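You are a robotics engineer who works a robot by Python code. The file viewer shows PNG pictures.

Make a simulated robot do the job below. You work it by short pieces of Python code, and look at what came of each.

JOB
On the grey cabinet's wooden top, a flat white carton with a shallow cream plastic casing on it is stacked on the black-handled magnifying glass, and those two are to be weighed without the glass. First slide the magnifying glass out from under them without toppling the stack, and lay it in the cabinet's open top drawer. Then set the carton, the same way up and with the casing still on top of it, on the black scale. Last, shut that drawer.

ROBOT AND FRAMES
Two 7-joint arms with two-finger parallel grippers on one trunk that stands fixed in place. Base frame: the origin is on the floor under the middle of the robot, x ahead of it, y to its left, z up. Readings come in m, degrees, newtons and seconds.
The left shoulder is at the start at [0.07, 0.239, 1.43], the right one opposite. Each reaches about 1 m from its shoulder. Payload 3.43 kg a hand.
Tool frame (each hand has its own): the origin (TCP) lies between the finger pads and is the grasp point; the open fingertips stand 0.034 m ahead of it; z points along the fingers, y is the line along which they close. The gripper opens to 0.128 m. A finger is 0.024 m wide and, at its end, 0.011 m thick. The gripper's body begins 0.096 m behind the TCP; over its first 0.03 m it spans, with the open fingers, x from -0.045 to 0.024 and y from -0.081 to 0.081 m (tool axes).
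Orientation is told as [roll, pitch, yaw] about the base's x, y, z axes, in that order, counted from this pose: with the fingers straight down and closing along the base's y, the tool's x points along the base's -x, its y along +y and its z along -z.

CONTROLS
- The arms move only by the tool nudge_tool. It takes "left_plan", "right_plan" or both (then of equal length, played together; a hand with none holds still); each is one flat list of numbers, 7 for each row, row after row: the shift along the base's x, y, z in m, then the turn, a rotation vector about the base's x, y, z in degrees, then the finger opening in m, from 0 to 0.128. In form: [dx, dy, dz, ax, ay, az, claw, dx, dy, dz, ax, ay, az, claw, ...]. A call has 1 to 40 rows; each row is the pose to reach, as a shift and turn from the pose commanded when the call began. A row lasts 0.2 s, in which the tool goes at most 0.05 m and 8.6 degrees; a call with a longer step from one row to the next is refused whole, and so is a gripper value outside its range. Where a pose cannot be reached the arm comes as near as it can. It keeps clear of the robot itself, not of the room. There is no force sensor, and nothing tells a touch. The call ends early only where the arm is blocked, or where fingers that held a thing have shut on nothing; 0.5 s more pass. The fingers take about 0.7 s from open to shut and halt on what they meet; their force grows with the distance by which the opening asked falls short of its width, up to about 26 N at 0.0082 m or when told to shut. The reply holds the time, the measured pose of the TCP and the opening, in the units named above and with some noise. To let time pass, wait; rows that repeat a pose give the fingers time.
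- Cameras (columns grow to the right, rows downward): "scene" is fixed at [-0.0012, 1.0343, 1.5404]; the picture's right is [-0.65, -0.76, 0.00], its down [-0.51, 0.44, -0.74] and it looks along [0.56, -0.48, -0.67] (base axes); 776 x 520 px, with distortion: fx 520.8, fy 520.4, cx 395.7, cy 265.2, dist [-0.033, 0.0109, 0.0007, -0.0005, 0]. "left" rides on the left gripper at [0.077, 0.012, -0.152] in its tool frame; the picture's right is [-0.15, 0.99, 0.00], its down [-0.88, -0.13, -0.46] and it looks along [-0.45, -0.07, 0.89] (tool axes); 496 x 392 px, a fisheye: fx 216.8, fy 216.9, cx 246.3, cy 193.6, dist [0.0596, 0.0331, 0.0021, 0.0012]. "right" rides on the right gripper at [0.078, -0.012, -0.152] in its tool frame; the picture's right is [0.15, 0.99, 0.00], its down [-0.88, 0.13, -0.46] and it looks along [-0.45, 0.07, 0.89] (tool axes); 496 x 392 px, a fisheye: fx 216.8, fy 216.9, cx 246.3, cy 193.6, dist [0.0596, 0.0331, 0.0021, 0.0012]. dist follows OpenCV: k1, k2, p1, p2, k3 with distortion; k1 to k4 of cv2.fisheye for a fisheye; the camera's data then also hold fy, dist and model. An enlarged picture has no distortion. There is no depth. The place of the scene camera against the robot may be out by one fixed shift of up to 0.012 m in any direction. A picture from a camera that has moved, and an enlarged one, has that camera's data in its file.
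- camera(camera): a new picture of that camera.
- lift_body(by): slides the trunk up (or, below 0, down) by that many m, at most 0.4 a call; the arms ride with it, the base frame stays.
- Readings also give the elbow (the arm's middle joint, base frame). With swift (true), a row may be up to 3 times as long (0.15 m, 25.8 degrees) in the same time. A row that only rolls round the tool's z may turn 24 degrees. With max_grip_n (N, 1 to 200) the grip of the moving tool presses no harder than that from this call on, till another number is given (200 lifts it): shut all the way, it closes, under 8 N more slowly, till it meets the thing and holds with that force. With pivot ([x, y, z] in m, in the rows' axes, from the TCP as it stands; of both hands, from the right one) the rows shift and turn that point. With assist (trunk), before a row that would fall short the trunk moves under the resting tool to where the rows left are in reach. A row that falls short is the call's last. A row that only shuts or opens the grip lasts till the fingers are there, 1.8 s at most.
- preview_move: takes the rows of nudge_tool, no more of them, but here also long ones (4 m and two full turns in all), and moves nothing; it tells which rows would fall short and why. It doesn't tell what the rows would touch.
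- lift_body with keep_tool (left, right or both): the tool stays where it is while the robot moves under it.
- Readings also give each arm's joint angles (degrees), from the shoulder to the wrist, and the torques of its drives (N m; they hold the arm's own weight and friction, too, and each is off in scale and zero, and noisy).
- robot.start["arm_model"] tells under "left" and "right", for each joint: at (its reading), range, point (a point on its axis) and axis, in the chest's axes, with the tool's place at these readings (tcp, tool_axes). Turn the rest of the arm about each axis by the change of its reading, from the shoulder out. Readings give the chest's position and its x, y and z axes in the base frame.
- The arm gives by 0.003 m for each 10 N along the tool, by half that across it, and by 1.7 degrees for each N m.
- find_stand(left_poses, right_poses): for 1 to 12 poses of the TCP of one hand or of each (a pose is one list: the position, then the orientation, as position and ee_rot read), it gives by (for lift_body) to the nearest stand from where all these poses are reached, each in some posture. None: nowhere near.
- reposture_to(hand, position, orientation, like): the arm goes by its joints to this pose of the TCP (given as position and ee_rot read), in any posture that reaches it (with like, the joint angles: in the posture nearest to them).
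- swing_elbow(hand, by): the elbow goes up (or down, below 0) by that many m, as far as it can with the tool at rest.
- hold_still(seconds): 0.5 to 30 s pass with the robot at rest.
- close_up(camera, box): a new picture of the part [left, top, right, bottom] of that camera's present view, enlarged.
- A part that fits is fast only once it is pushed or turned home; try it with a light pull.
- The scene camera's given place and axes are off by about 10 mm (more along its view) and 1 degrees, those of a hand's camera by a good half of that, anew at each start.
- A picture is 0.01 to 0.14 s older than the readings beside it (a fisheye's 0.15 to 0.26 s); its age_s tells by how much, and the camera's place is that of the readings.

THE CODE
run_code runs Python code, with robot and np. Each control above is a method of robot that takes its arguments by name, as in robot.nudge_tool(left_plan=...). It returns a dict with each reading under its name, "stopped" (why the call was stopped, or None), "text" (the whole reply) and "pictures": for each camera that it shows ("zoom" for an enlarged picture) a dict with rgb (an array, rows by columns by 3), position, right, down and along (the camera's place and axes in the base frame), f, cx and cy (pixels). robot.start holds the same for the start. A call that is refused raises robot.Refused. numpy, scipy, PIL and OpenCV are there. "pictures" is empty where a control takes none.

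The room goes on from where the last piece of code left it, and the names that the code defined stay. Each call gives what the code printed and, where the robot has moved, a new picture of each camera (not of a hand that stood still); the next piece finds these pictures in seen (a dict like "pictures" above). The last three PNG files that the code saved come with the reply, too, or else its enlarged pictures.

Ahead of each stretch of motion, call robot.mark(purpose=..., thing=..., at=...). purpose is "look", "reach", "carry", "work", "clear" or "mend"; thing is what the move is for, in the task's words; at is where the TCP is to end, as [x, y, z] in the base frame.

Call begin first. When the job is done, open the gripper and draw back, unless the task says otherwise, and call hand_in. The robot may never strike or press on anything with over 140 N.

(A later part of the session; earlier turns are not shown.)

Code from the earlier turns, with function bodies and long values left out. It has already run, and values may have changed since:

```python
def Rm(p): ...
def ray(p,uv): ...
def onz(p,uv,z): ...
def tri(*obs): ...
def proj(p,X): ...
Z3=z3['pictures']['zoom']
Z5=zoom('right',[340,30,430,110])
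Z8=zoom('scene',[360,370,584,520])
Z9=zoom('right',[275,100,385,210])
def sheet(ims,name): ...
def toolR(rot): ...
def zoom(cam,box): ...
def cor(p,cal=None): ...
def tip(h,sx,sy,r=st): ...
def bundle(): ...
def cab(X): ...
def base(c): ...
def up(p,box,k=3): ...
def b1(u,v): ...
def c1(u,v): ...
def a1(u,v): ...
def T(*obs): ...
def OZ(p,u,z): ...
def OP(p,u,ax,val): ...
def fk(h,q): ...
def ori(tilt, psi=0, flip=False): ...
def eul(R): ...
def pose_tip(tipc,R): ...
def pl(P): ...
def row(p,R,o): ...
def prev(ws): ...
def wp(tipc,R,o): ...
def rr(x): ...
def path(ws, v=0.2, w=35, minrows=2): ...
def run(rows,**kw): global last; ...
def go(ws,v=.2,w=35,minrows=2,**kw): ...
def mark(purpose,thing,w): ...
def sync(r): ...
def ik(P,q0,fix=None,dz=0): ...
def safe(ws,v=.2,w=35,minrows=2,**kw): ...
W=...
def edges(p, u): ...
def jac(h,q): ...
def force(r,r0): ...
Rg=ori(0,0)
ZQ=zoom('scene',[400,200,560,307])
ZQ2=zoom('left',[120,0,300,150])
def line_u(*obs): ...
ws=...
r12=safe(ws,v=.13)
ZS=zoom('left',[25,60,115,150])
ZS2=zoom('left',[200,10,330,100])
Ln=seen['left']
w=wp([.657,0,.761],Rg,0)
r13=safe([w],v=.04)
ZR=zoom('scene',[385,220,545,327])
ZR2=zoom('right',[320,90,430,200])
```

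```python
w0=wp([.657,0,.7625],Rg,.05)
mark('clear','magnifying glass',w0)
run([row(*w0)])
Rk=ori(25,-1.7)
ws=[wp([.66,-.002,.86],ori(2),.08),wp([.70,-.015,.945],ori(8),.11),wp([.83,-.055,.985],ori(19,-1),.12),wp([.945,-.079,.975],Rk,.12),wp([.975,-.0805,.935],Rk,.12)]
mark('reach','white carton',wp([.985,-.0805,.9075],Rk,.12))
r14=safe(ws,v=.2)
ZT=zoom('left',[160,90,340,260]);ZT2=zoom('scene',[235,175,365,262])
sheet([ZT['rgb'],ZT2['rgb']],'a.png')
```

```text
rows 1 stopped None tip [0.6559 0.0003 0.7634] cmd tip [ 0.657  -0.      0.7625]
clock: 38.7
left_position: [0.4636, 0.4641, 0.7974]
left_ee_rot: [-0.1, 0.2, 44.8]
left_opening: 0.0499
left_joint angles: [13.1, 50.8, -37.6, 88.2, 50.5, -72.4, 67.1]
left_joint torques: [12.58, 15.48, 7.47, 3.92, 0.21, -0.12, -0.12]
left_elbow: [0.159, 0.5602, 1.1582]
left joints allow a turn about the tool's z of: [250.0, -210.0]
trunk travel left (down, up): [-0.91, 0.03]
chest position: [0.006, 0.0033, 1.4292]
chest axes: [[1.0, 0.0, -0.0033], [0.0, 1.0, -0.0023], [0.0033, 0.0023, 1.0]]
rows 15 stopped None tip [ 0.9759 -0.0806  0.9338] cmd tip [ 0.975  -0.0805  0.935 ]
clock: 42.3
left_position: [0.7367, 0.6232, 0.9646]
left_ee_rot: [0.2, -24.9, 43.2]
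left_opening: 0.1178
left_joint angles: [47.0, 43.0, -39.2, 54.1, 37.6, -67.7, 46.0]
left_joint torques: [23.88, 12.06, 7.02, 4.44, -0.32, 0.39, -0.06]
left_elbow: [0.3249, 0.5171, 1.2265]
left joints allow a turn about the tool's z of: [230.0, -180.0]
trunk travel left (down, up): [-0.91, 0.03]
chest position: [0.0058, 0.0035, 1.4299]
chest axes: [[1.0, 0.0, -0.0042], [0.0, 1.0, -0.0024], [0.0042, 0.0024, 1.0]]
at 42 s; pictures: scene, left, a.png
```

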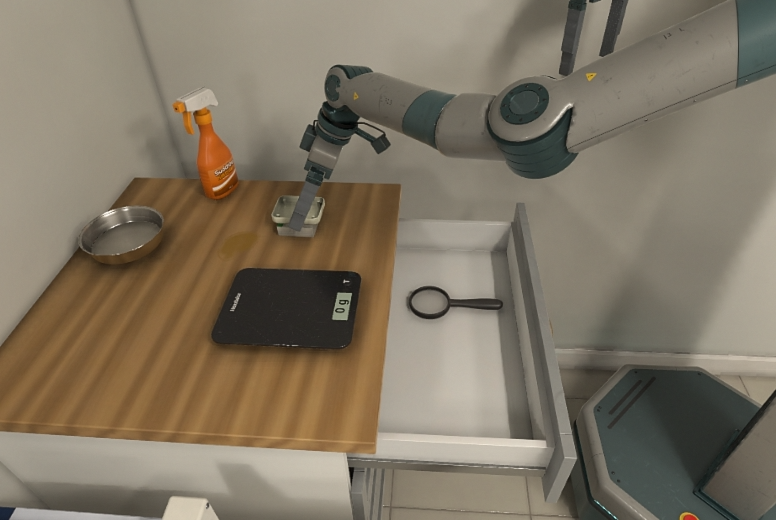

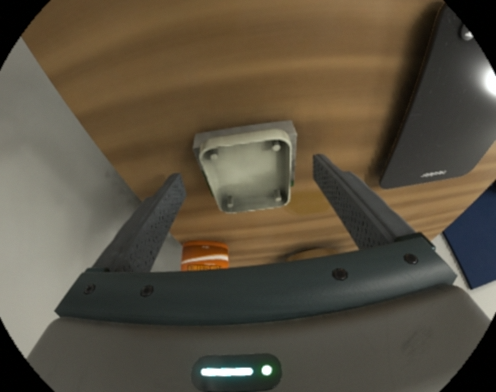

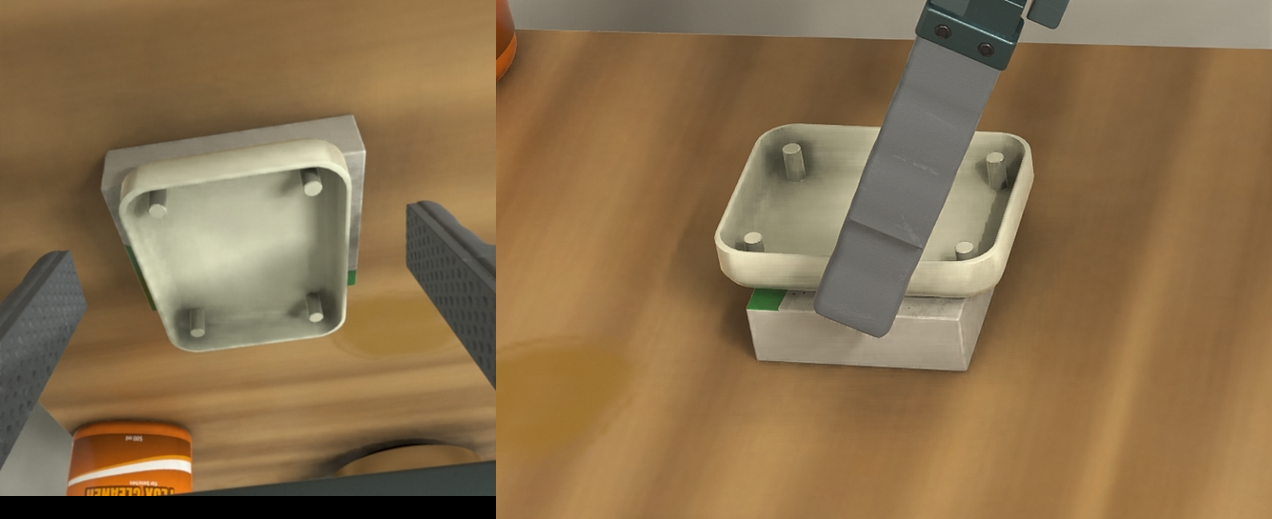

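```python
print([OZ(ZT,a,.92) for a in [(102,190),(366,152),(355,284),(154,310)]])
w=wp([.984,-.080,.908],Rk,.108)
mark('reach','white carton',w)
rows=path([w],v=.07);g=rows[-1].copy();g[6]=0
r15=run(np.vstack([rows,g]),max_grip_n=10)
print(force(r15,r14))
ZT=zoom('left',[160,90,340,260]);ZT2=zoom('scene',[235,175,365,262])
sheet([ZT['rgb'],ZT2['rgb']],'a.png')
print('scale',[OZ(Z3,a,.916) for a in [(400,109),(340,385),(125,240),(617,260)]])
```

```text
[array([ 0.9466, -0.1199,  0.92  ]), array([ 0.9497, -0.031 ,  0.92  ]), array([ 1.0178, -0.0339,  0.92  ]), array([ 1.0149, -0.1217,  0.92  ])]
rows 6 stopped None tip [ 0.9846 -0.0798  0.9074] cmd tip [ 0.984 -0.08   0.908]
clock: 45.1
left_position: [0.7422, 0.63, 0.9382]
left_ee_rot: [0.1, -24.9, 43.1]
left_opening: 0.089
left_joint angles: [47.8, 40.4, -39.2, 46.6, 37.4, -63.0, 42.8]
left_joint torques: [24.15, 11.3, 6.82, 4.23, -0.27, 0.35, -0.15]
left_elbow: [0.3399, 0.501, 1.2237]
left joints allow a turn about the tool's z of: [220.0, -170.0]
trunk travel left (down, up): [-0.91, 0.03]
chest position: [0.006, 0.0034, 1.4299]
chest axes: [[1.0, 0.0, -0.0043], [-0.0001, 1.0, -0.0023], [0.0043, 0.0023, 1.0]]
[-0.4494  0.7445  0.6356]
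scale [array([0.9544, 0.0767, 0.916 ]), array([0.9453, 0.244 , 0.916 ]), array([1.0589, 0.168 , 0.916 ]), array([0.84  , 0.1685, 0.916 ])]
at 45 s; pictures: scene, left, a.png
```

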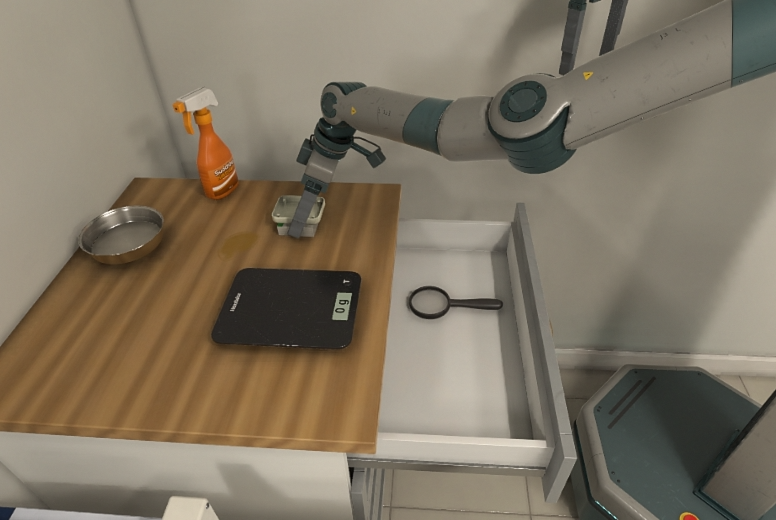

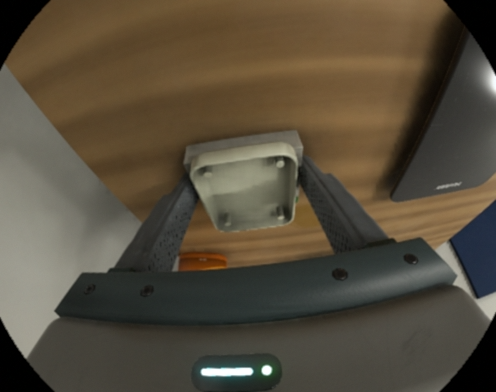

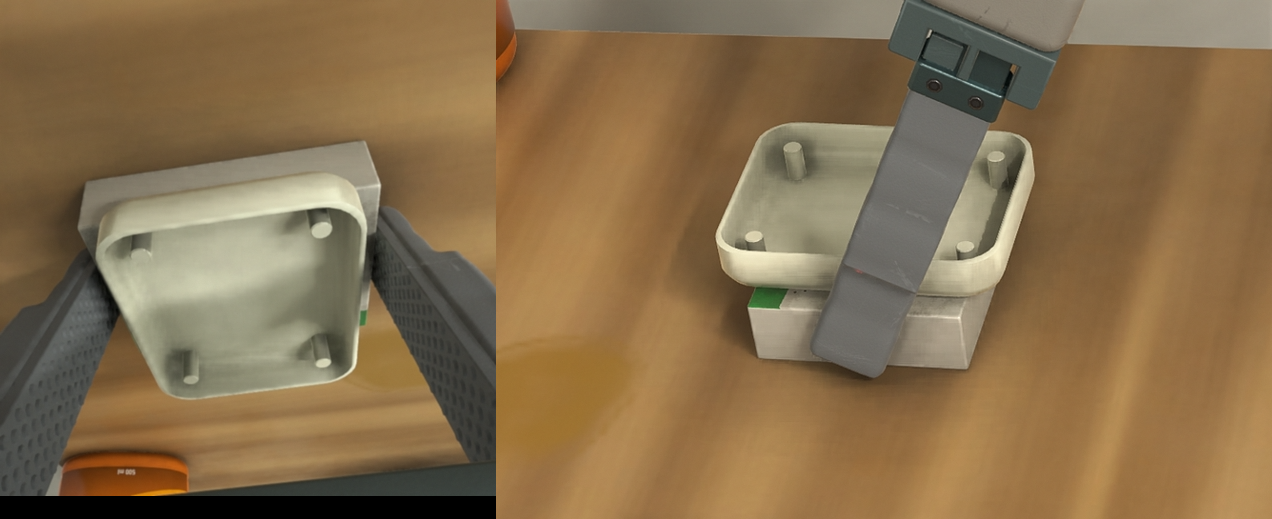

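```python
Rk2=ori(25,0)
ws=[wp([.982,-.076,.935],Rk,0),wp([.978,-.03,.953],Rk,0),wp([.967,.125,.953],Rk2,0),wp([.965,.158,.941],Rk2,0),wp([.965,.16,.9255],Rk2,0)]
mark('carry','white carton with the casing',ws[-1])
r16=safe(ws,v=.09)
ZT=zoom('left',[160,60,340,260]);ZT2=zoom('scene',[200,240,380,361])
sheet([ZT['rgb'],ZT2['rgb']],'a.png')
```

```text
rows 18 stopped None tip [0.9675 0.1604 0.9243] cmd tip [0.965  0.16   0.9255]
clock: 49.2
left_position: [0.5605, 0.7876, 0.9552]
left_ee_rot: [-0.2, -24.7, 44.9]
left_opening: 0.089
left_joint angles: [23.1, 65.4, -30.1, 65.6, 54.7, -56.5, 40.7]
left_joint torques: [14.99, 22.9, 8.51, 2.38, -0.23, 0.45, -0.15]
left_elbow: [0.1714, 0.6238, 1.2628]
left joints allow a turn about the tool's z of: [220.0, -230.0]
trunk travel left (down, up): [-0.91, 0.03]
chest position: [0.0057, 0.0048, 1.4297]
chest axes: [[1.0, 0.0, -0.0036], [0.0, 1.0, -0.0031], [0.0036, 0.0031, 1.0]]
at 49 s; pictures: scene, left, a.png
```

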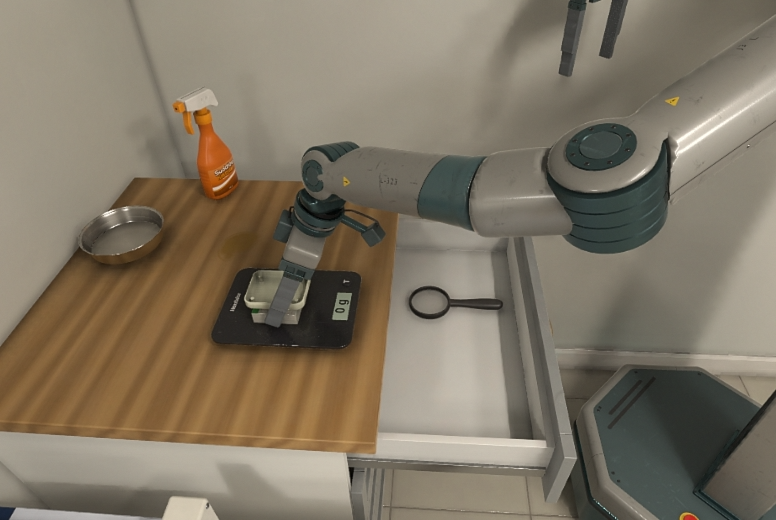

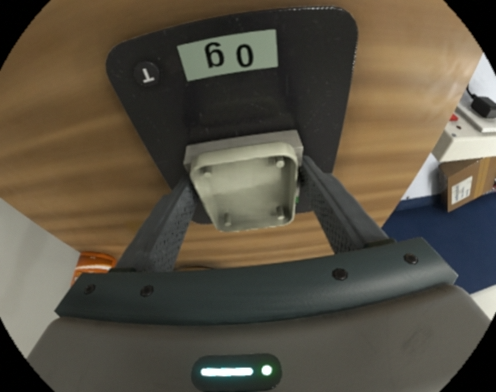

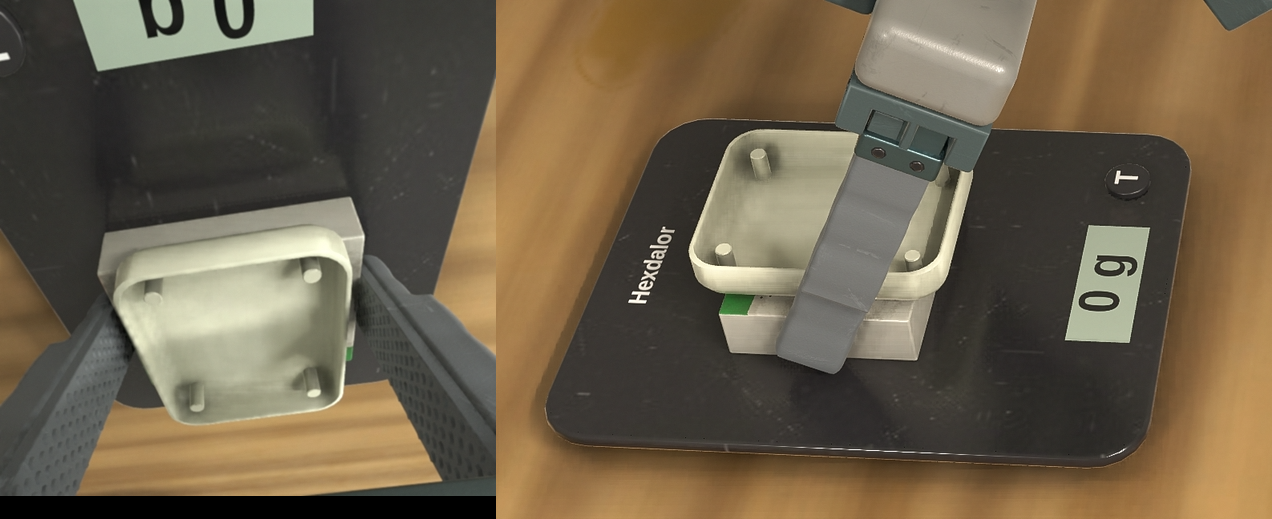

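```python
w=wp([.965,.16,.9238],Rk2,0)
mark('carry','white carton with the casing',w)
r17=run([row(*w)])
print(force(r17,r16))
ZT2=zoom('scene',[200,240,380,361]);ZU=zoom('scene',[310,425,440,512]);ZV=zoom('right',[280,110,363,193])
sheet([ZT2['rgb']],'a.png');sheet([ZU['rgb'],ZV['rgb']],'b.png')
```

```text
rows 1 stopped None tip [0.9657 0.1596 0.9257] cmd tip [0.965  0.16   0.9238]
clock: 49.6
left_position: [0.5599, 0.7856, 0.9566]
left_ee_rot: [0.1, -24.8, 44.8]
left_opening: 0.089
left_joint angles: [23.0, 65.4, -30.1, 65.8, 54.5, -56.5, 40.8]
left_joint torques: [12.43, 21.23, 7.28, 1.89, -0.01, 0.05, -0.02]
left_elbow: [0.1714, 0.6238, 1.2628]
left joints allow a turn about the tool's z of: [220.0, -230.0]
trunk travel left (down, up): [-0.91, 0.03]
chest position: [0.0053, 0.0046, 1.4298]
chest axes: [[1.0, 0.0, -0.0034], [0.0, 1.0, -0.0029], [0.0034, 0.0029, 1.0]]
[ 0.932  -0.6046  3.4576]
at 50 s; pictures: scene, a.png, b.png
```

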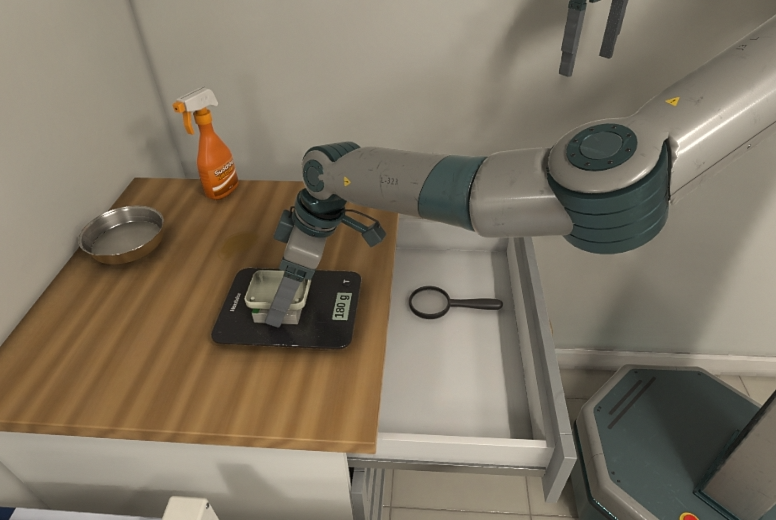

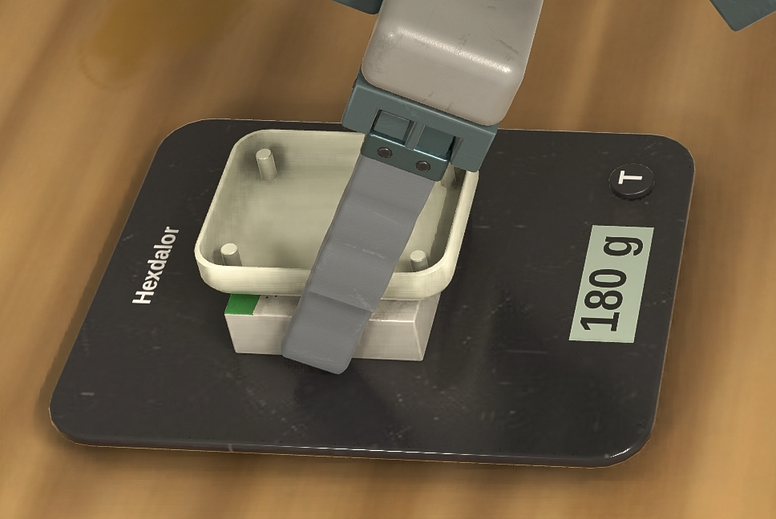

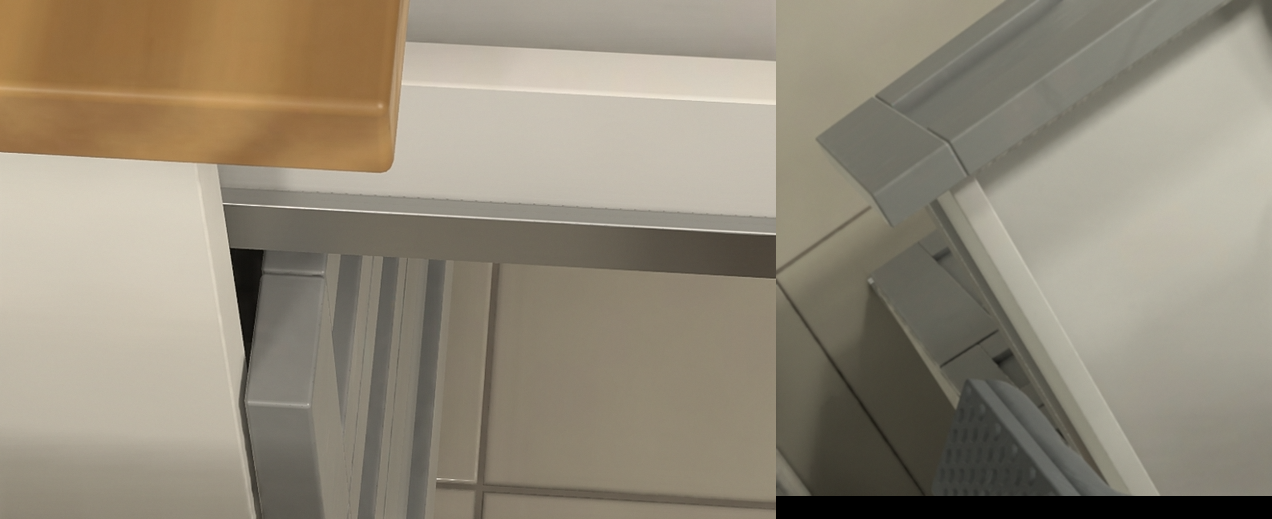

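```python
print('lower drawer front outer/inner',OP(ZU,(311,405),1,.377),OP(ZU,(246,401),1,.377),'carcass',OP(ZU,(222,200),1,.379),'top underside',OP(ZU,(393,168),1,.389))
print('top drawer front',cab(W['dfL_out']),cab(W['dfR_out']),'bottom',OP(Z8,(677,457),1,.377))
print('rail lower edge',OP(Z9,(300,80),0,.52),OP(Z5,(250,300),0,.52),'pull',OP(Z5,(122,333),0,.527),OP(Z5,(281,229),0,.527))
wsA=[wp([.95,.16,.965],Rk2,.128),wp([.88,.15,.98],ori(24),.128),wp([.60,.095,.945],ori(20),.128),wp([.505,.08,.915],ori(20),.128),wp([.488,.079,.86],ori(22),.128),wp([.495,.079,.795],ori(26),.128)]
wsB=[wp([.65,.079,.794],ori(33),.128),wp([.80,.079,.793],ori(37),.128)]
rows=path(wsA+wsB,v=.2);print(len(rows),robot.preview_move(left_plan=[float(x) for x in rows.ravel()])['text'])
```

```text
lower drawer front outer/inner [0.8191 0.377  0.7232] [0.8364 0.377  0.7233] carcass [0.8344 0.379  0.8349] top underside [0.7911 0.389  0.8735]
top drawer front [0.5201 0.3768 0.8652] [ 0.5186 -0.2183  0.8649] bottom [0.5198 0.377  0.7268]
rail lower edge [ 0.52   -0.1024  0.8928] [0.52   0.0463 0.8763] pull [0.527  0.0477 0.7438] [0.527  0.147  0.7662]
26 every row is in reach
at 50 s; pictures: scene
```

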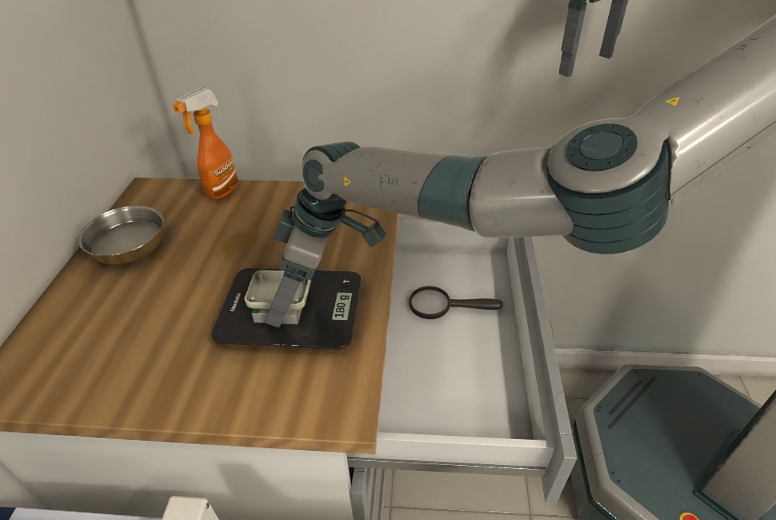

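```python
w0=wp([.965,.16,.9245],Rk2,.128)
mark('clear','white carton',w0)
run([row(*w0)])
wsA=[wp([.95,.16,.965],Rk2,.128),wp([.88,.15,.98],ori(24),.128),wp([.60,.095,.945],ori(22),.128),wp([.495,.08,.91],ori(22),.128),wp([.476,.079,.85],ori(25),.128),wp([.48,.079,.788],ori(29),.128)]
mark('reach','top drawer',wsA[-1])
r18=safe(wsA,v=.2)
ZW=zoom('left',[140,70,360,270]);ZT2=zoom('scene',[200,240,380,361])
sheet([ZW['rgb'],ZT2['rgb']],'a.png')
```

```text
rows 1 stopped None tip [0.9651 0.16   0.9243] cmd tip [0.965  0.16   0.9245]
clock: 50.5
left_position: [0.5592, 0.7855, 0.9552]
left_ee_rot: [0.1, -24.7, 44.8]
left_opening: 0.1278
left_joint angles: [23.0, 65.3, -30.2, 65.8, 54.4, -56.6, 40.8]
left_joint torques: [13.56, 23.37, 8.89, 2.02, -0.15, 0.38, -0.11]
left_elbow: [0.1702, 0.6212, 1.2634]
left joints allow a turn about the tool's z of: [220.0, -230.0]
trunk travel left (down, up): [-0.91, 0.03]
chest position: [0.0055, 0.0048, 1.4297]
chest axes: [[1.0, 0.0, -0.0035], [0.0, 1.0, -0.0031], [0.0035, 0.0031, 1.0]]
rows 19 stopped None tip [0.4806 0.0789 0.7876] cmd tip [0.48  0.079 0.788]
clock: 55.6
left_position: [0.2722, 0.3841, 0.8173]
left_ee_rot: [-0.3, -29.0, 45.0]
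left_opening: 0.1278
left_joint angles: [-12.6, 53.7, -51.8, 123.8, -9.0, -81.9, 112.7]
left_joint torques: [2.16, 12.64, 3.7, 6.37, -0.45, -0.34, -0.1]
left_elbow: [0.0309, 0.5708, 1.1589]
left joints allow a turn about the tool's z of: [340.0, -140.0]
trunk travel left (down, up): [-0.91, 0.03]
chest position: [0.0037, 0.0017, 1.4289]
chest axes: [[1.0, 0.0, -0.0025], [0.0, 1.0, -0.0021], [0.0025, 0.0021, 1.0]]
at 56 s; pictures: scene, left, a.png
```

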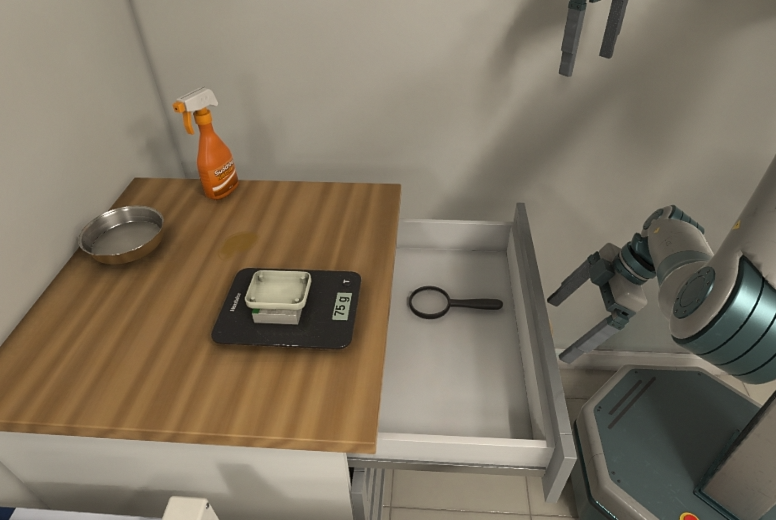

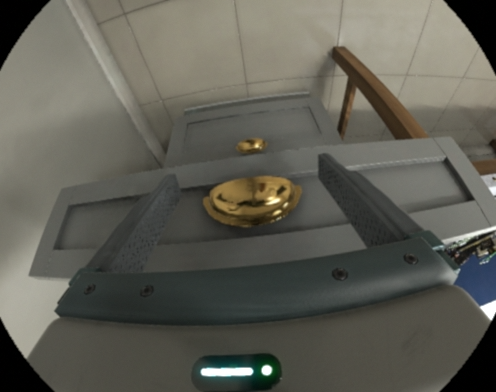

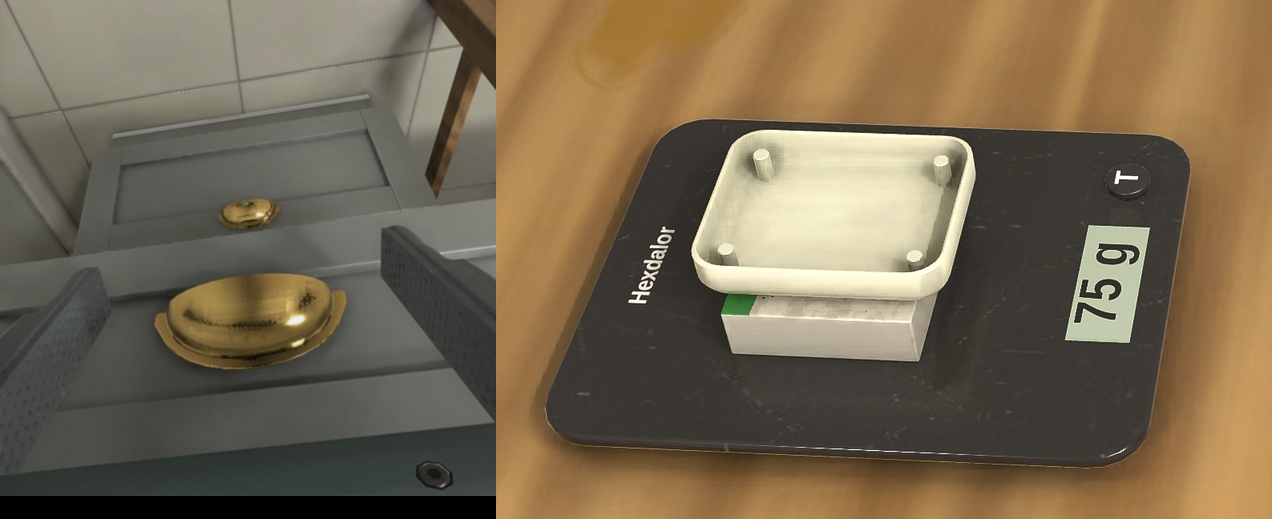

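```python
print('panel',OP(ZW,(250,262),0,.52),OP(ZW,(250,391),0,.52),'pull',OP(ZW,(155,316),0,.526),OP(ZW,(346,292),0,.526))
wsB=[wp([.52,.079,.787],ori(33),.128),wp([.66,.079,.786],ori(41),.128),wp([.77,.079,.785],ori(45),.128),wp([.8105,.079,.785],ori(45),.128)]
mark('work','top drawer',wsB[-1])
r19=safe(wsB,v=.09)
ZX=zoom('scene',[310,400,440,487]);ZX2=zoom('right',[310,140,440,250])
sheet([ZX['rgb'],ZX2['rgb']],'a.png')
```

```text
panel [0.52   0.0826 0.7511] [0.52   0.0762 0.8307] pull [0.526  0.0249 0.7766] [0.526  0.1336 0.7766]
rows 20 stopped None tip [0.8091 0.0791 0.7851] cmd tip [0.8105 0.079  0.785 ]
clock: 60.0
left_position: [0.4992, 0.6111, 0.8092]
left_ee_rot: [-0.2, -44.9, 45.2]
left_opening: 0.1278
left_joint angles: [6.9, 56.8, -46.6, 87.3, -3.7, -54.1, 103.6]
left_joint torques: [10.4, 18.27, 7.34, 2.69, -0.66, -0.3, -0.14]
left_elbow: [0.1235, 0.5871, 1.1786]
left joints allow a turn about the tool's z of: [330.0, -290.0]
trunk travel left (down, up): [-0.91, 0.03]
chest position: [0.0046, 0.0041, 1.4295]
chest axes: [[1.0, -0.0001, -0.0029], [0.0001, 1.0, -0.0023], [0.0029, 0.0023, 1.0]]
at 60 s; pictures: scene, left, a.png
```

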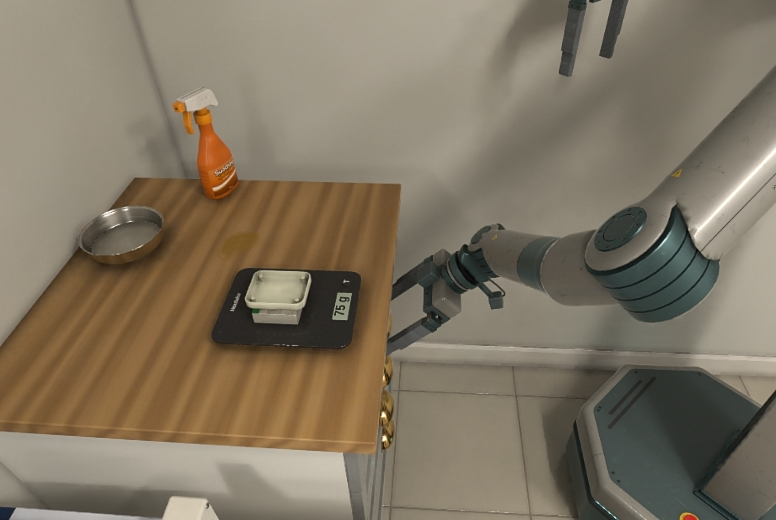

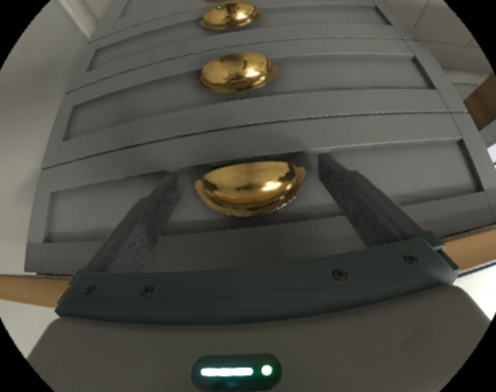

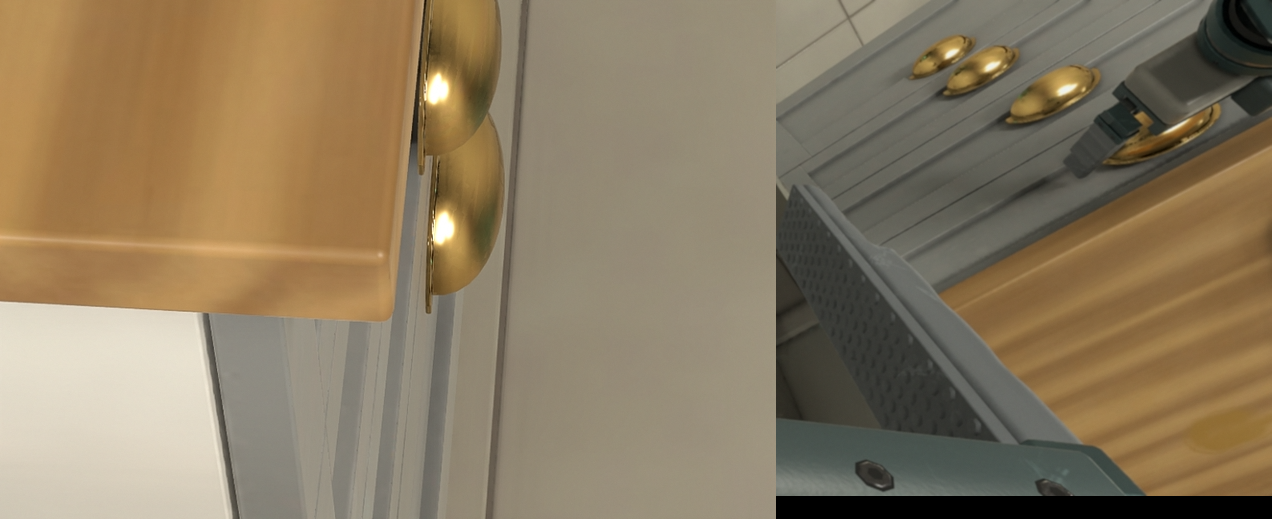

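```python
ZU2=zoom('scene',[310,425,440,512])
sheet([up(ZU2,[180,250,400,500],3)],'a.png')
```

```text
at 60 s; pictures: a.png
```

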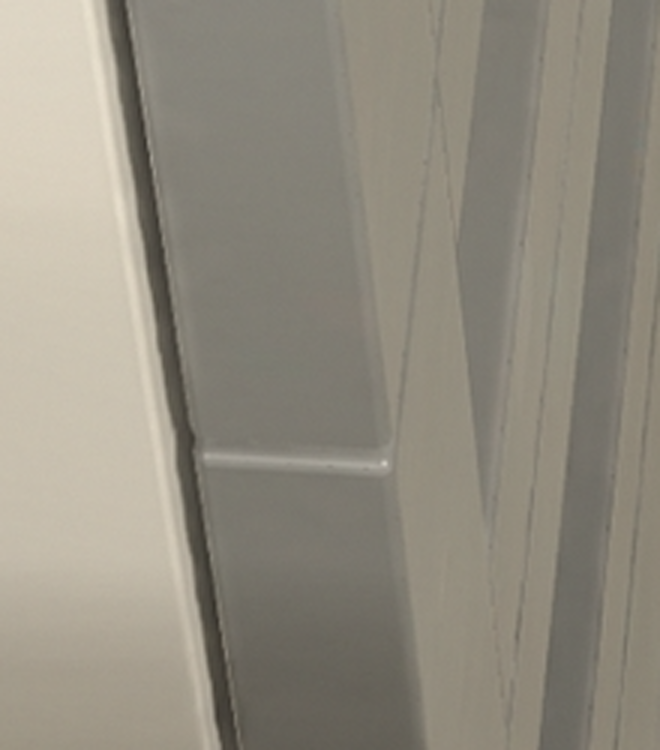

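```python
ws=[wp([.76,.079,.79],ori(44),.128),wp([.66,.079,.84],ori(38),.128)]
mark('clear','top drawer',ws[-1])
r20=safe(ws,v=.18)
ZU3=zoom('scene',[310,425,440,512]);ZT3=zoom('scene',[200,240,380,361])
sheet([ZU3['rgb'],ZT3['rgb']],'a.png')
```

```text
rows 7 stopped None tip [0.6592 0.0787 0.8375] cmd tip [0.66  0.079 0.84 ]
clock: 61.9
left_position: [0.3958, 0.5069, 0.8643]
left_ee_rot: [0.3, -38.0, 44.8]
left_opening: 0.1278
left_joint angles: [-2.9, 63.3, -46.6, 116.3, -0.8, -73.6, 108.6]
left_joint torques: [5.62, 16.79, 6.31, 4.83, -0.49, -0.4, -0.2]
left_elbow: [0.0825, 0.6131, 1.218]
left joints allow a turn about the tool's z of: [320.0, -160.0]
trunk travel left (down, up): [-0.91, 0.03]
chest position: [0.0042, 0.0023, 1.4305]
chest axes: [[1.0, 0.0, -0.0029], [0.0, 1.0, -0.0023], [0.0029, 0.0023, 1.0]]
at 62 s; pictures: scene, left, a.png
```

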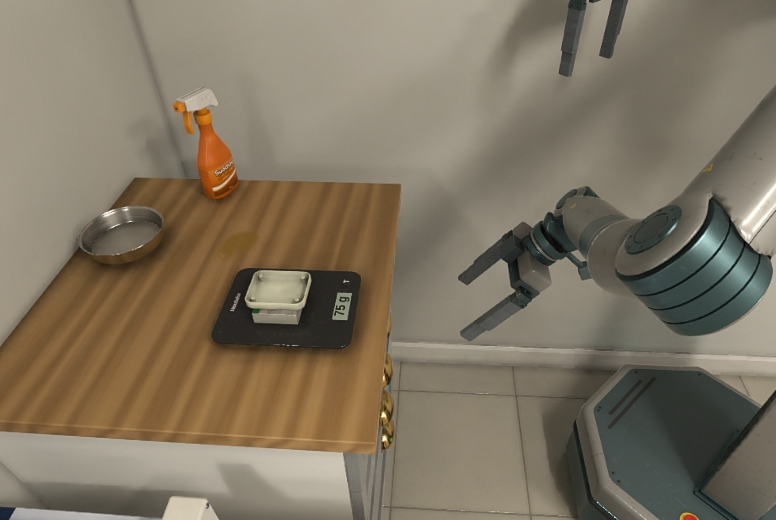

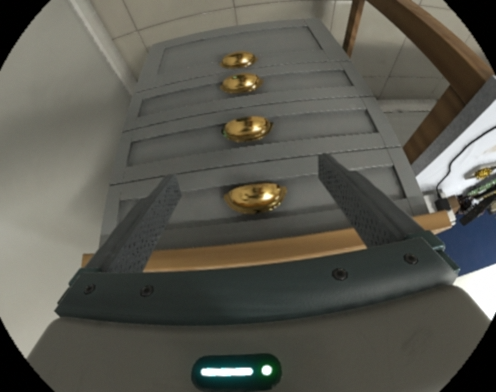

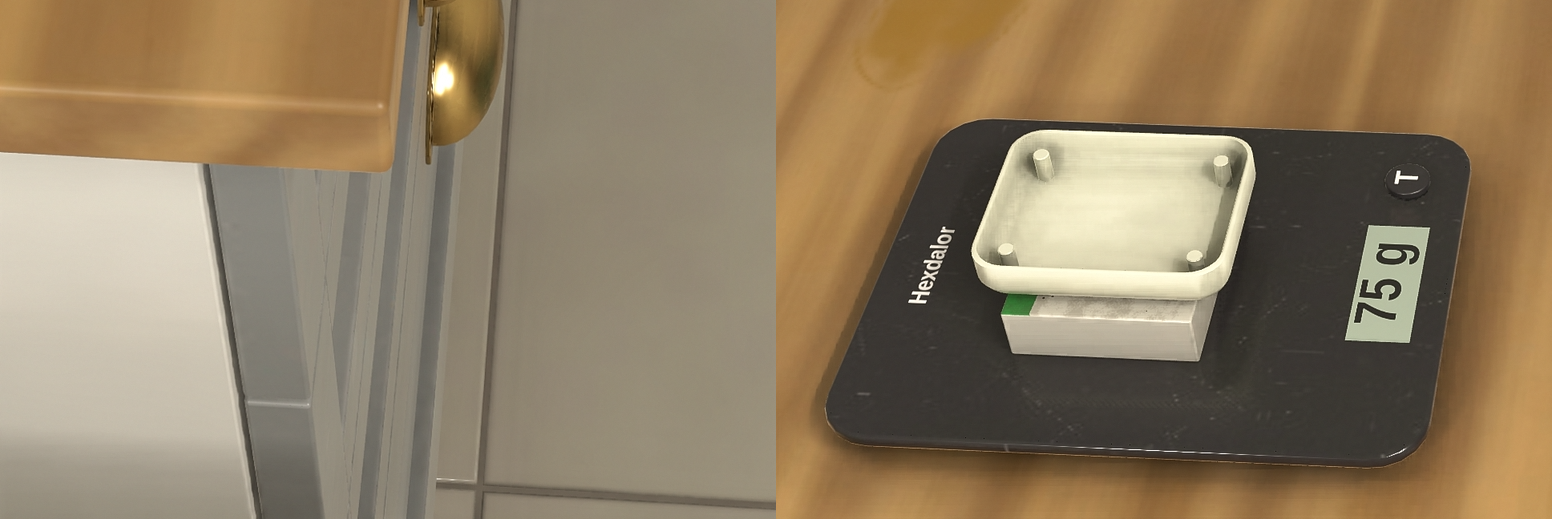

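Request:
hand_in()

```text
Handed in.
```

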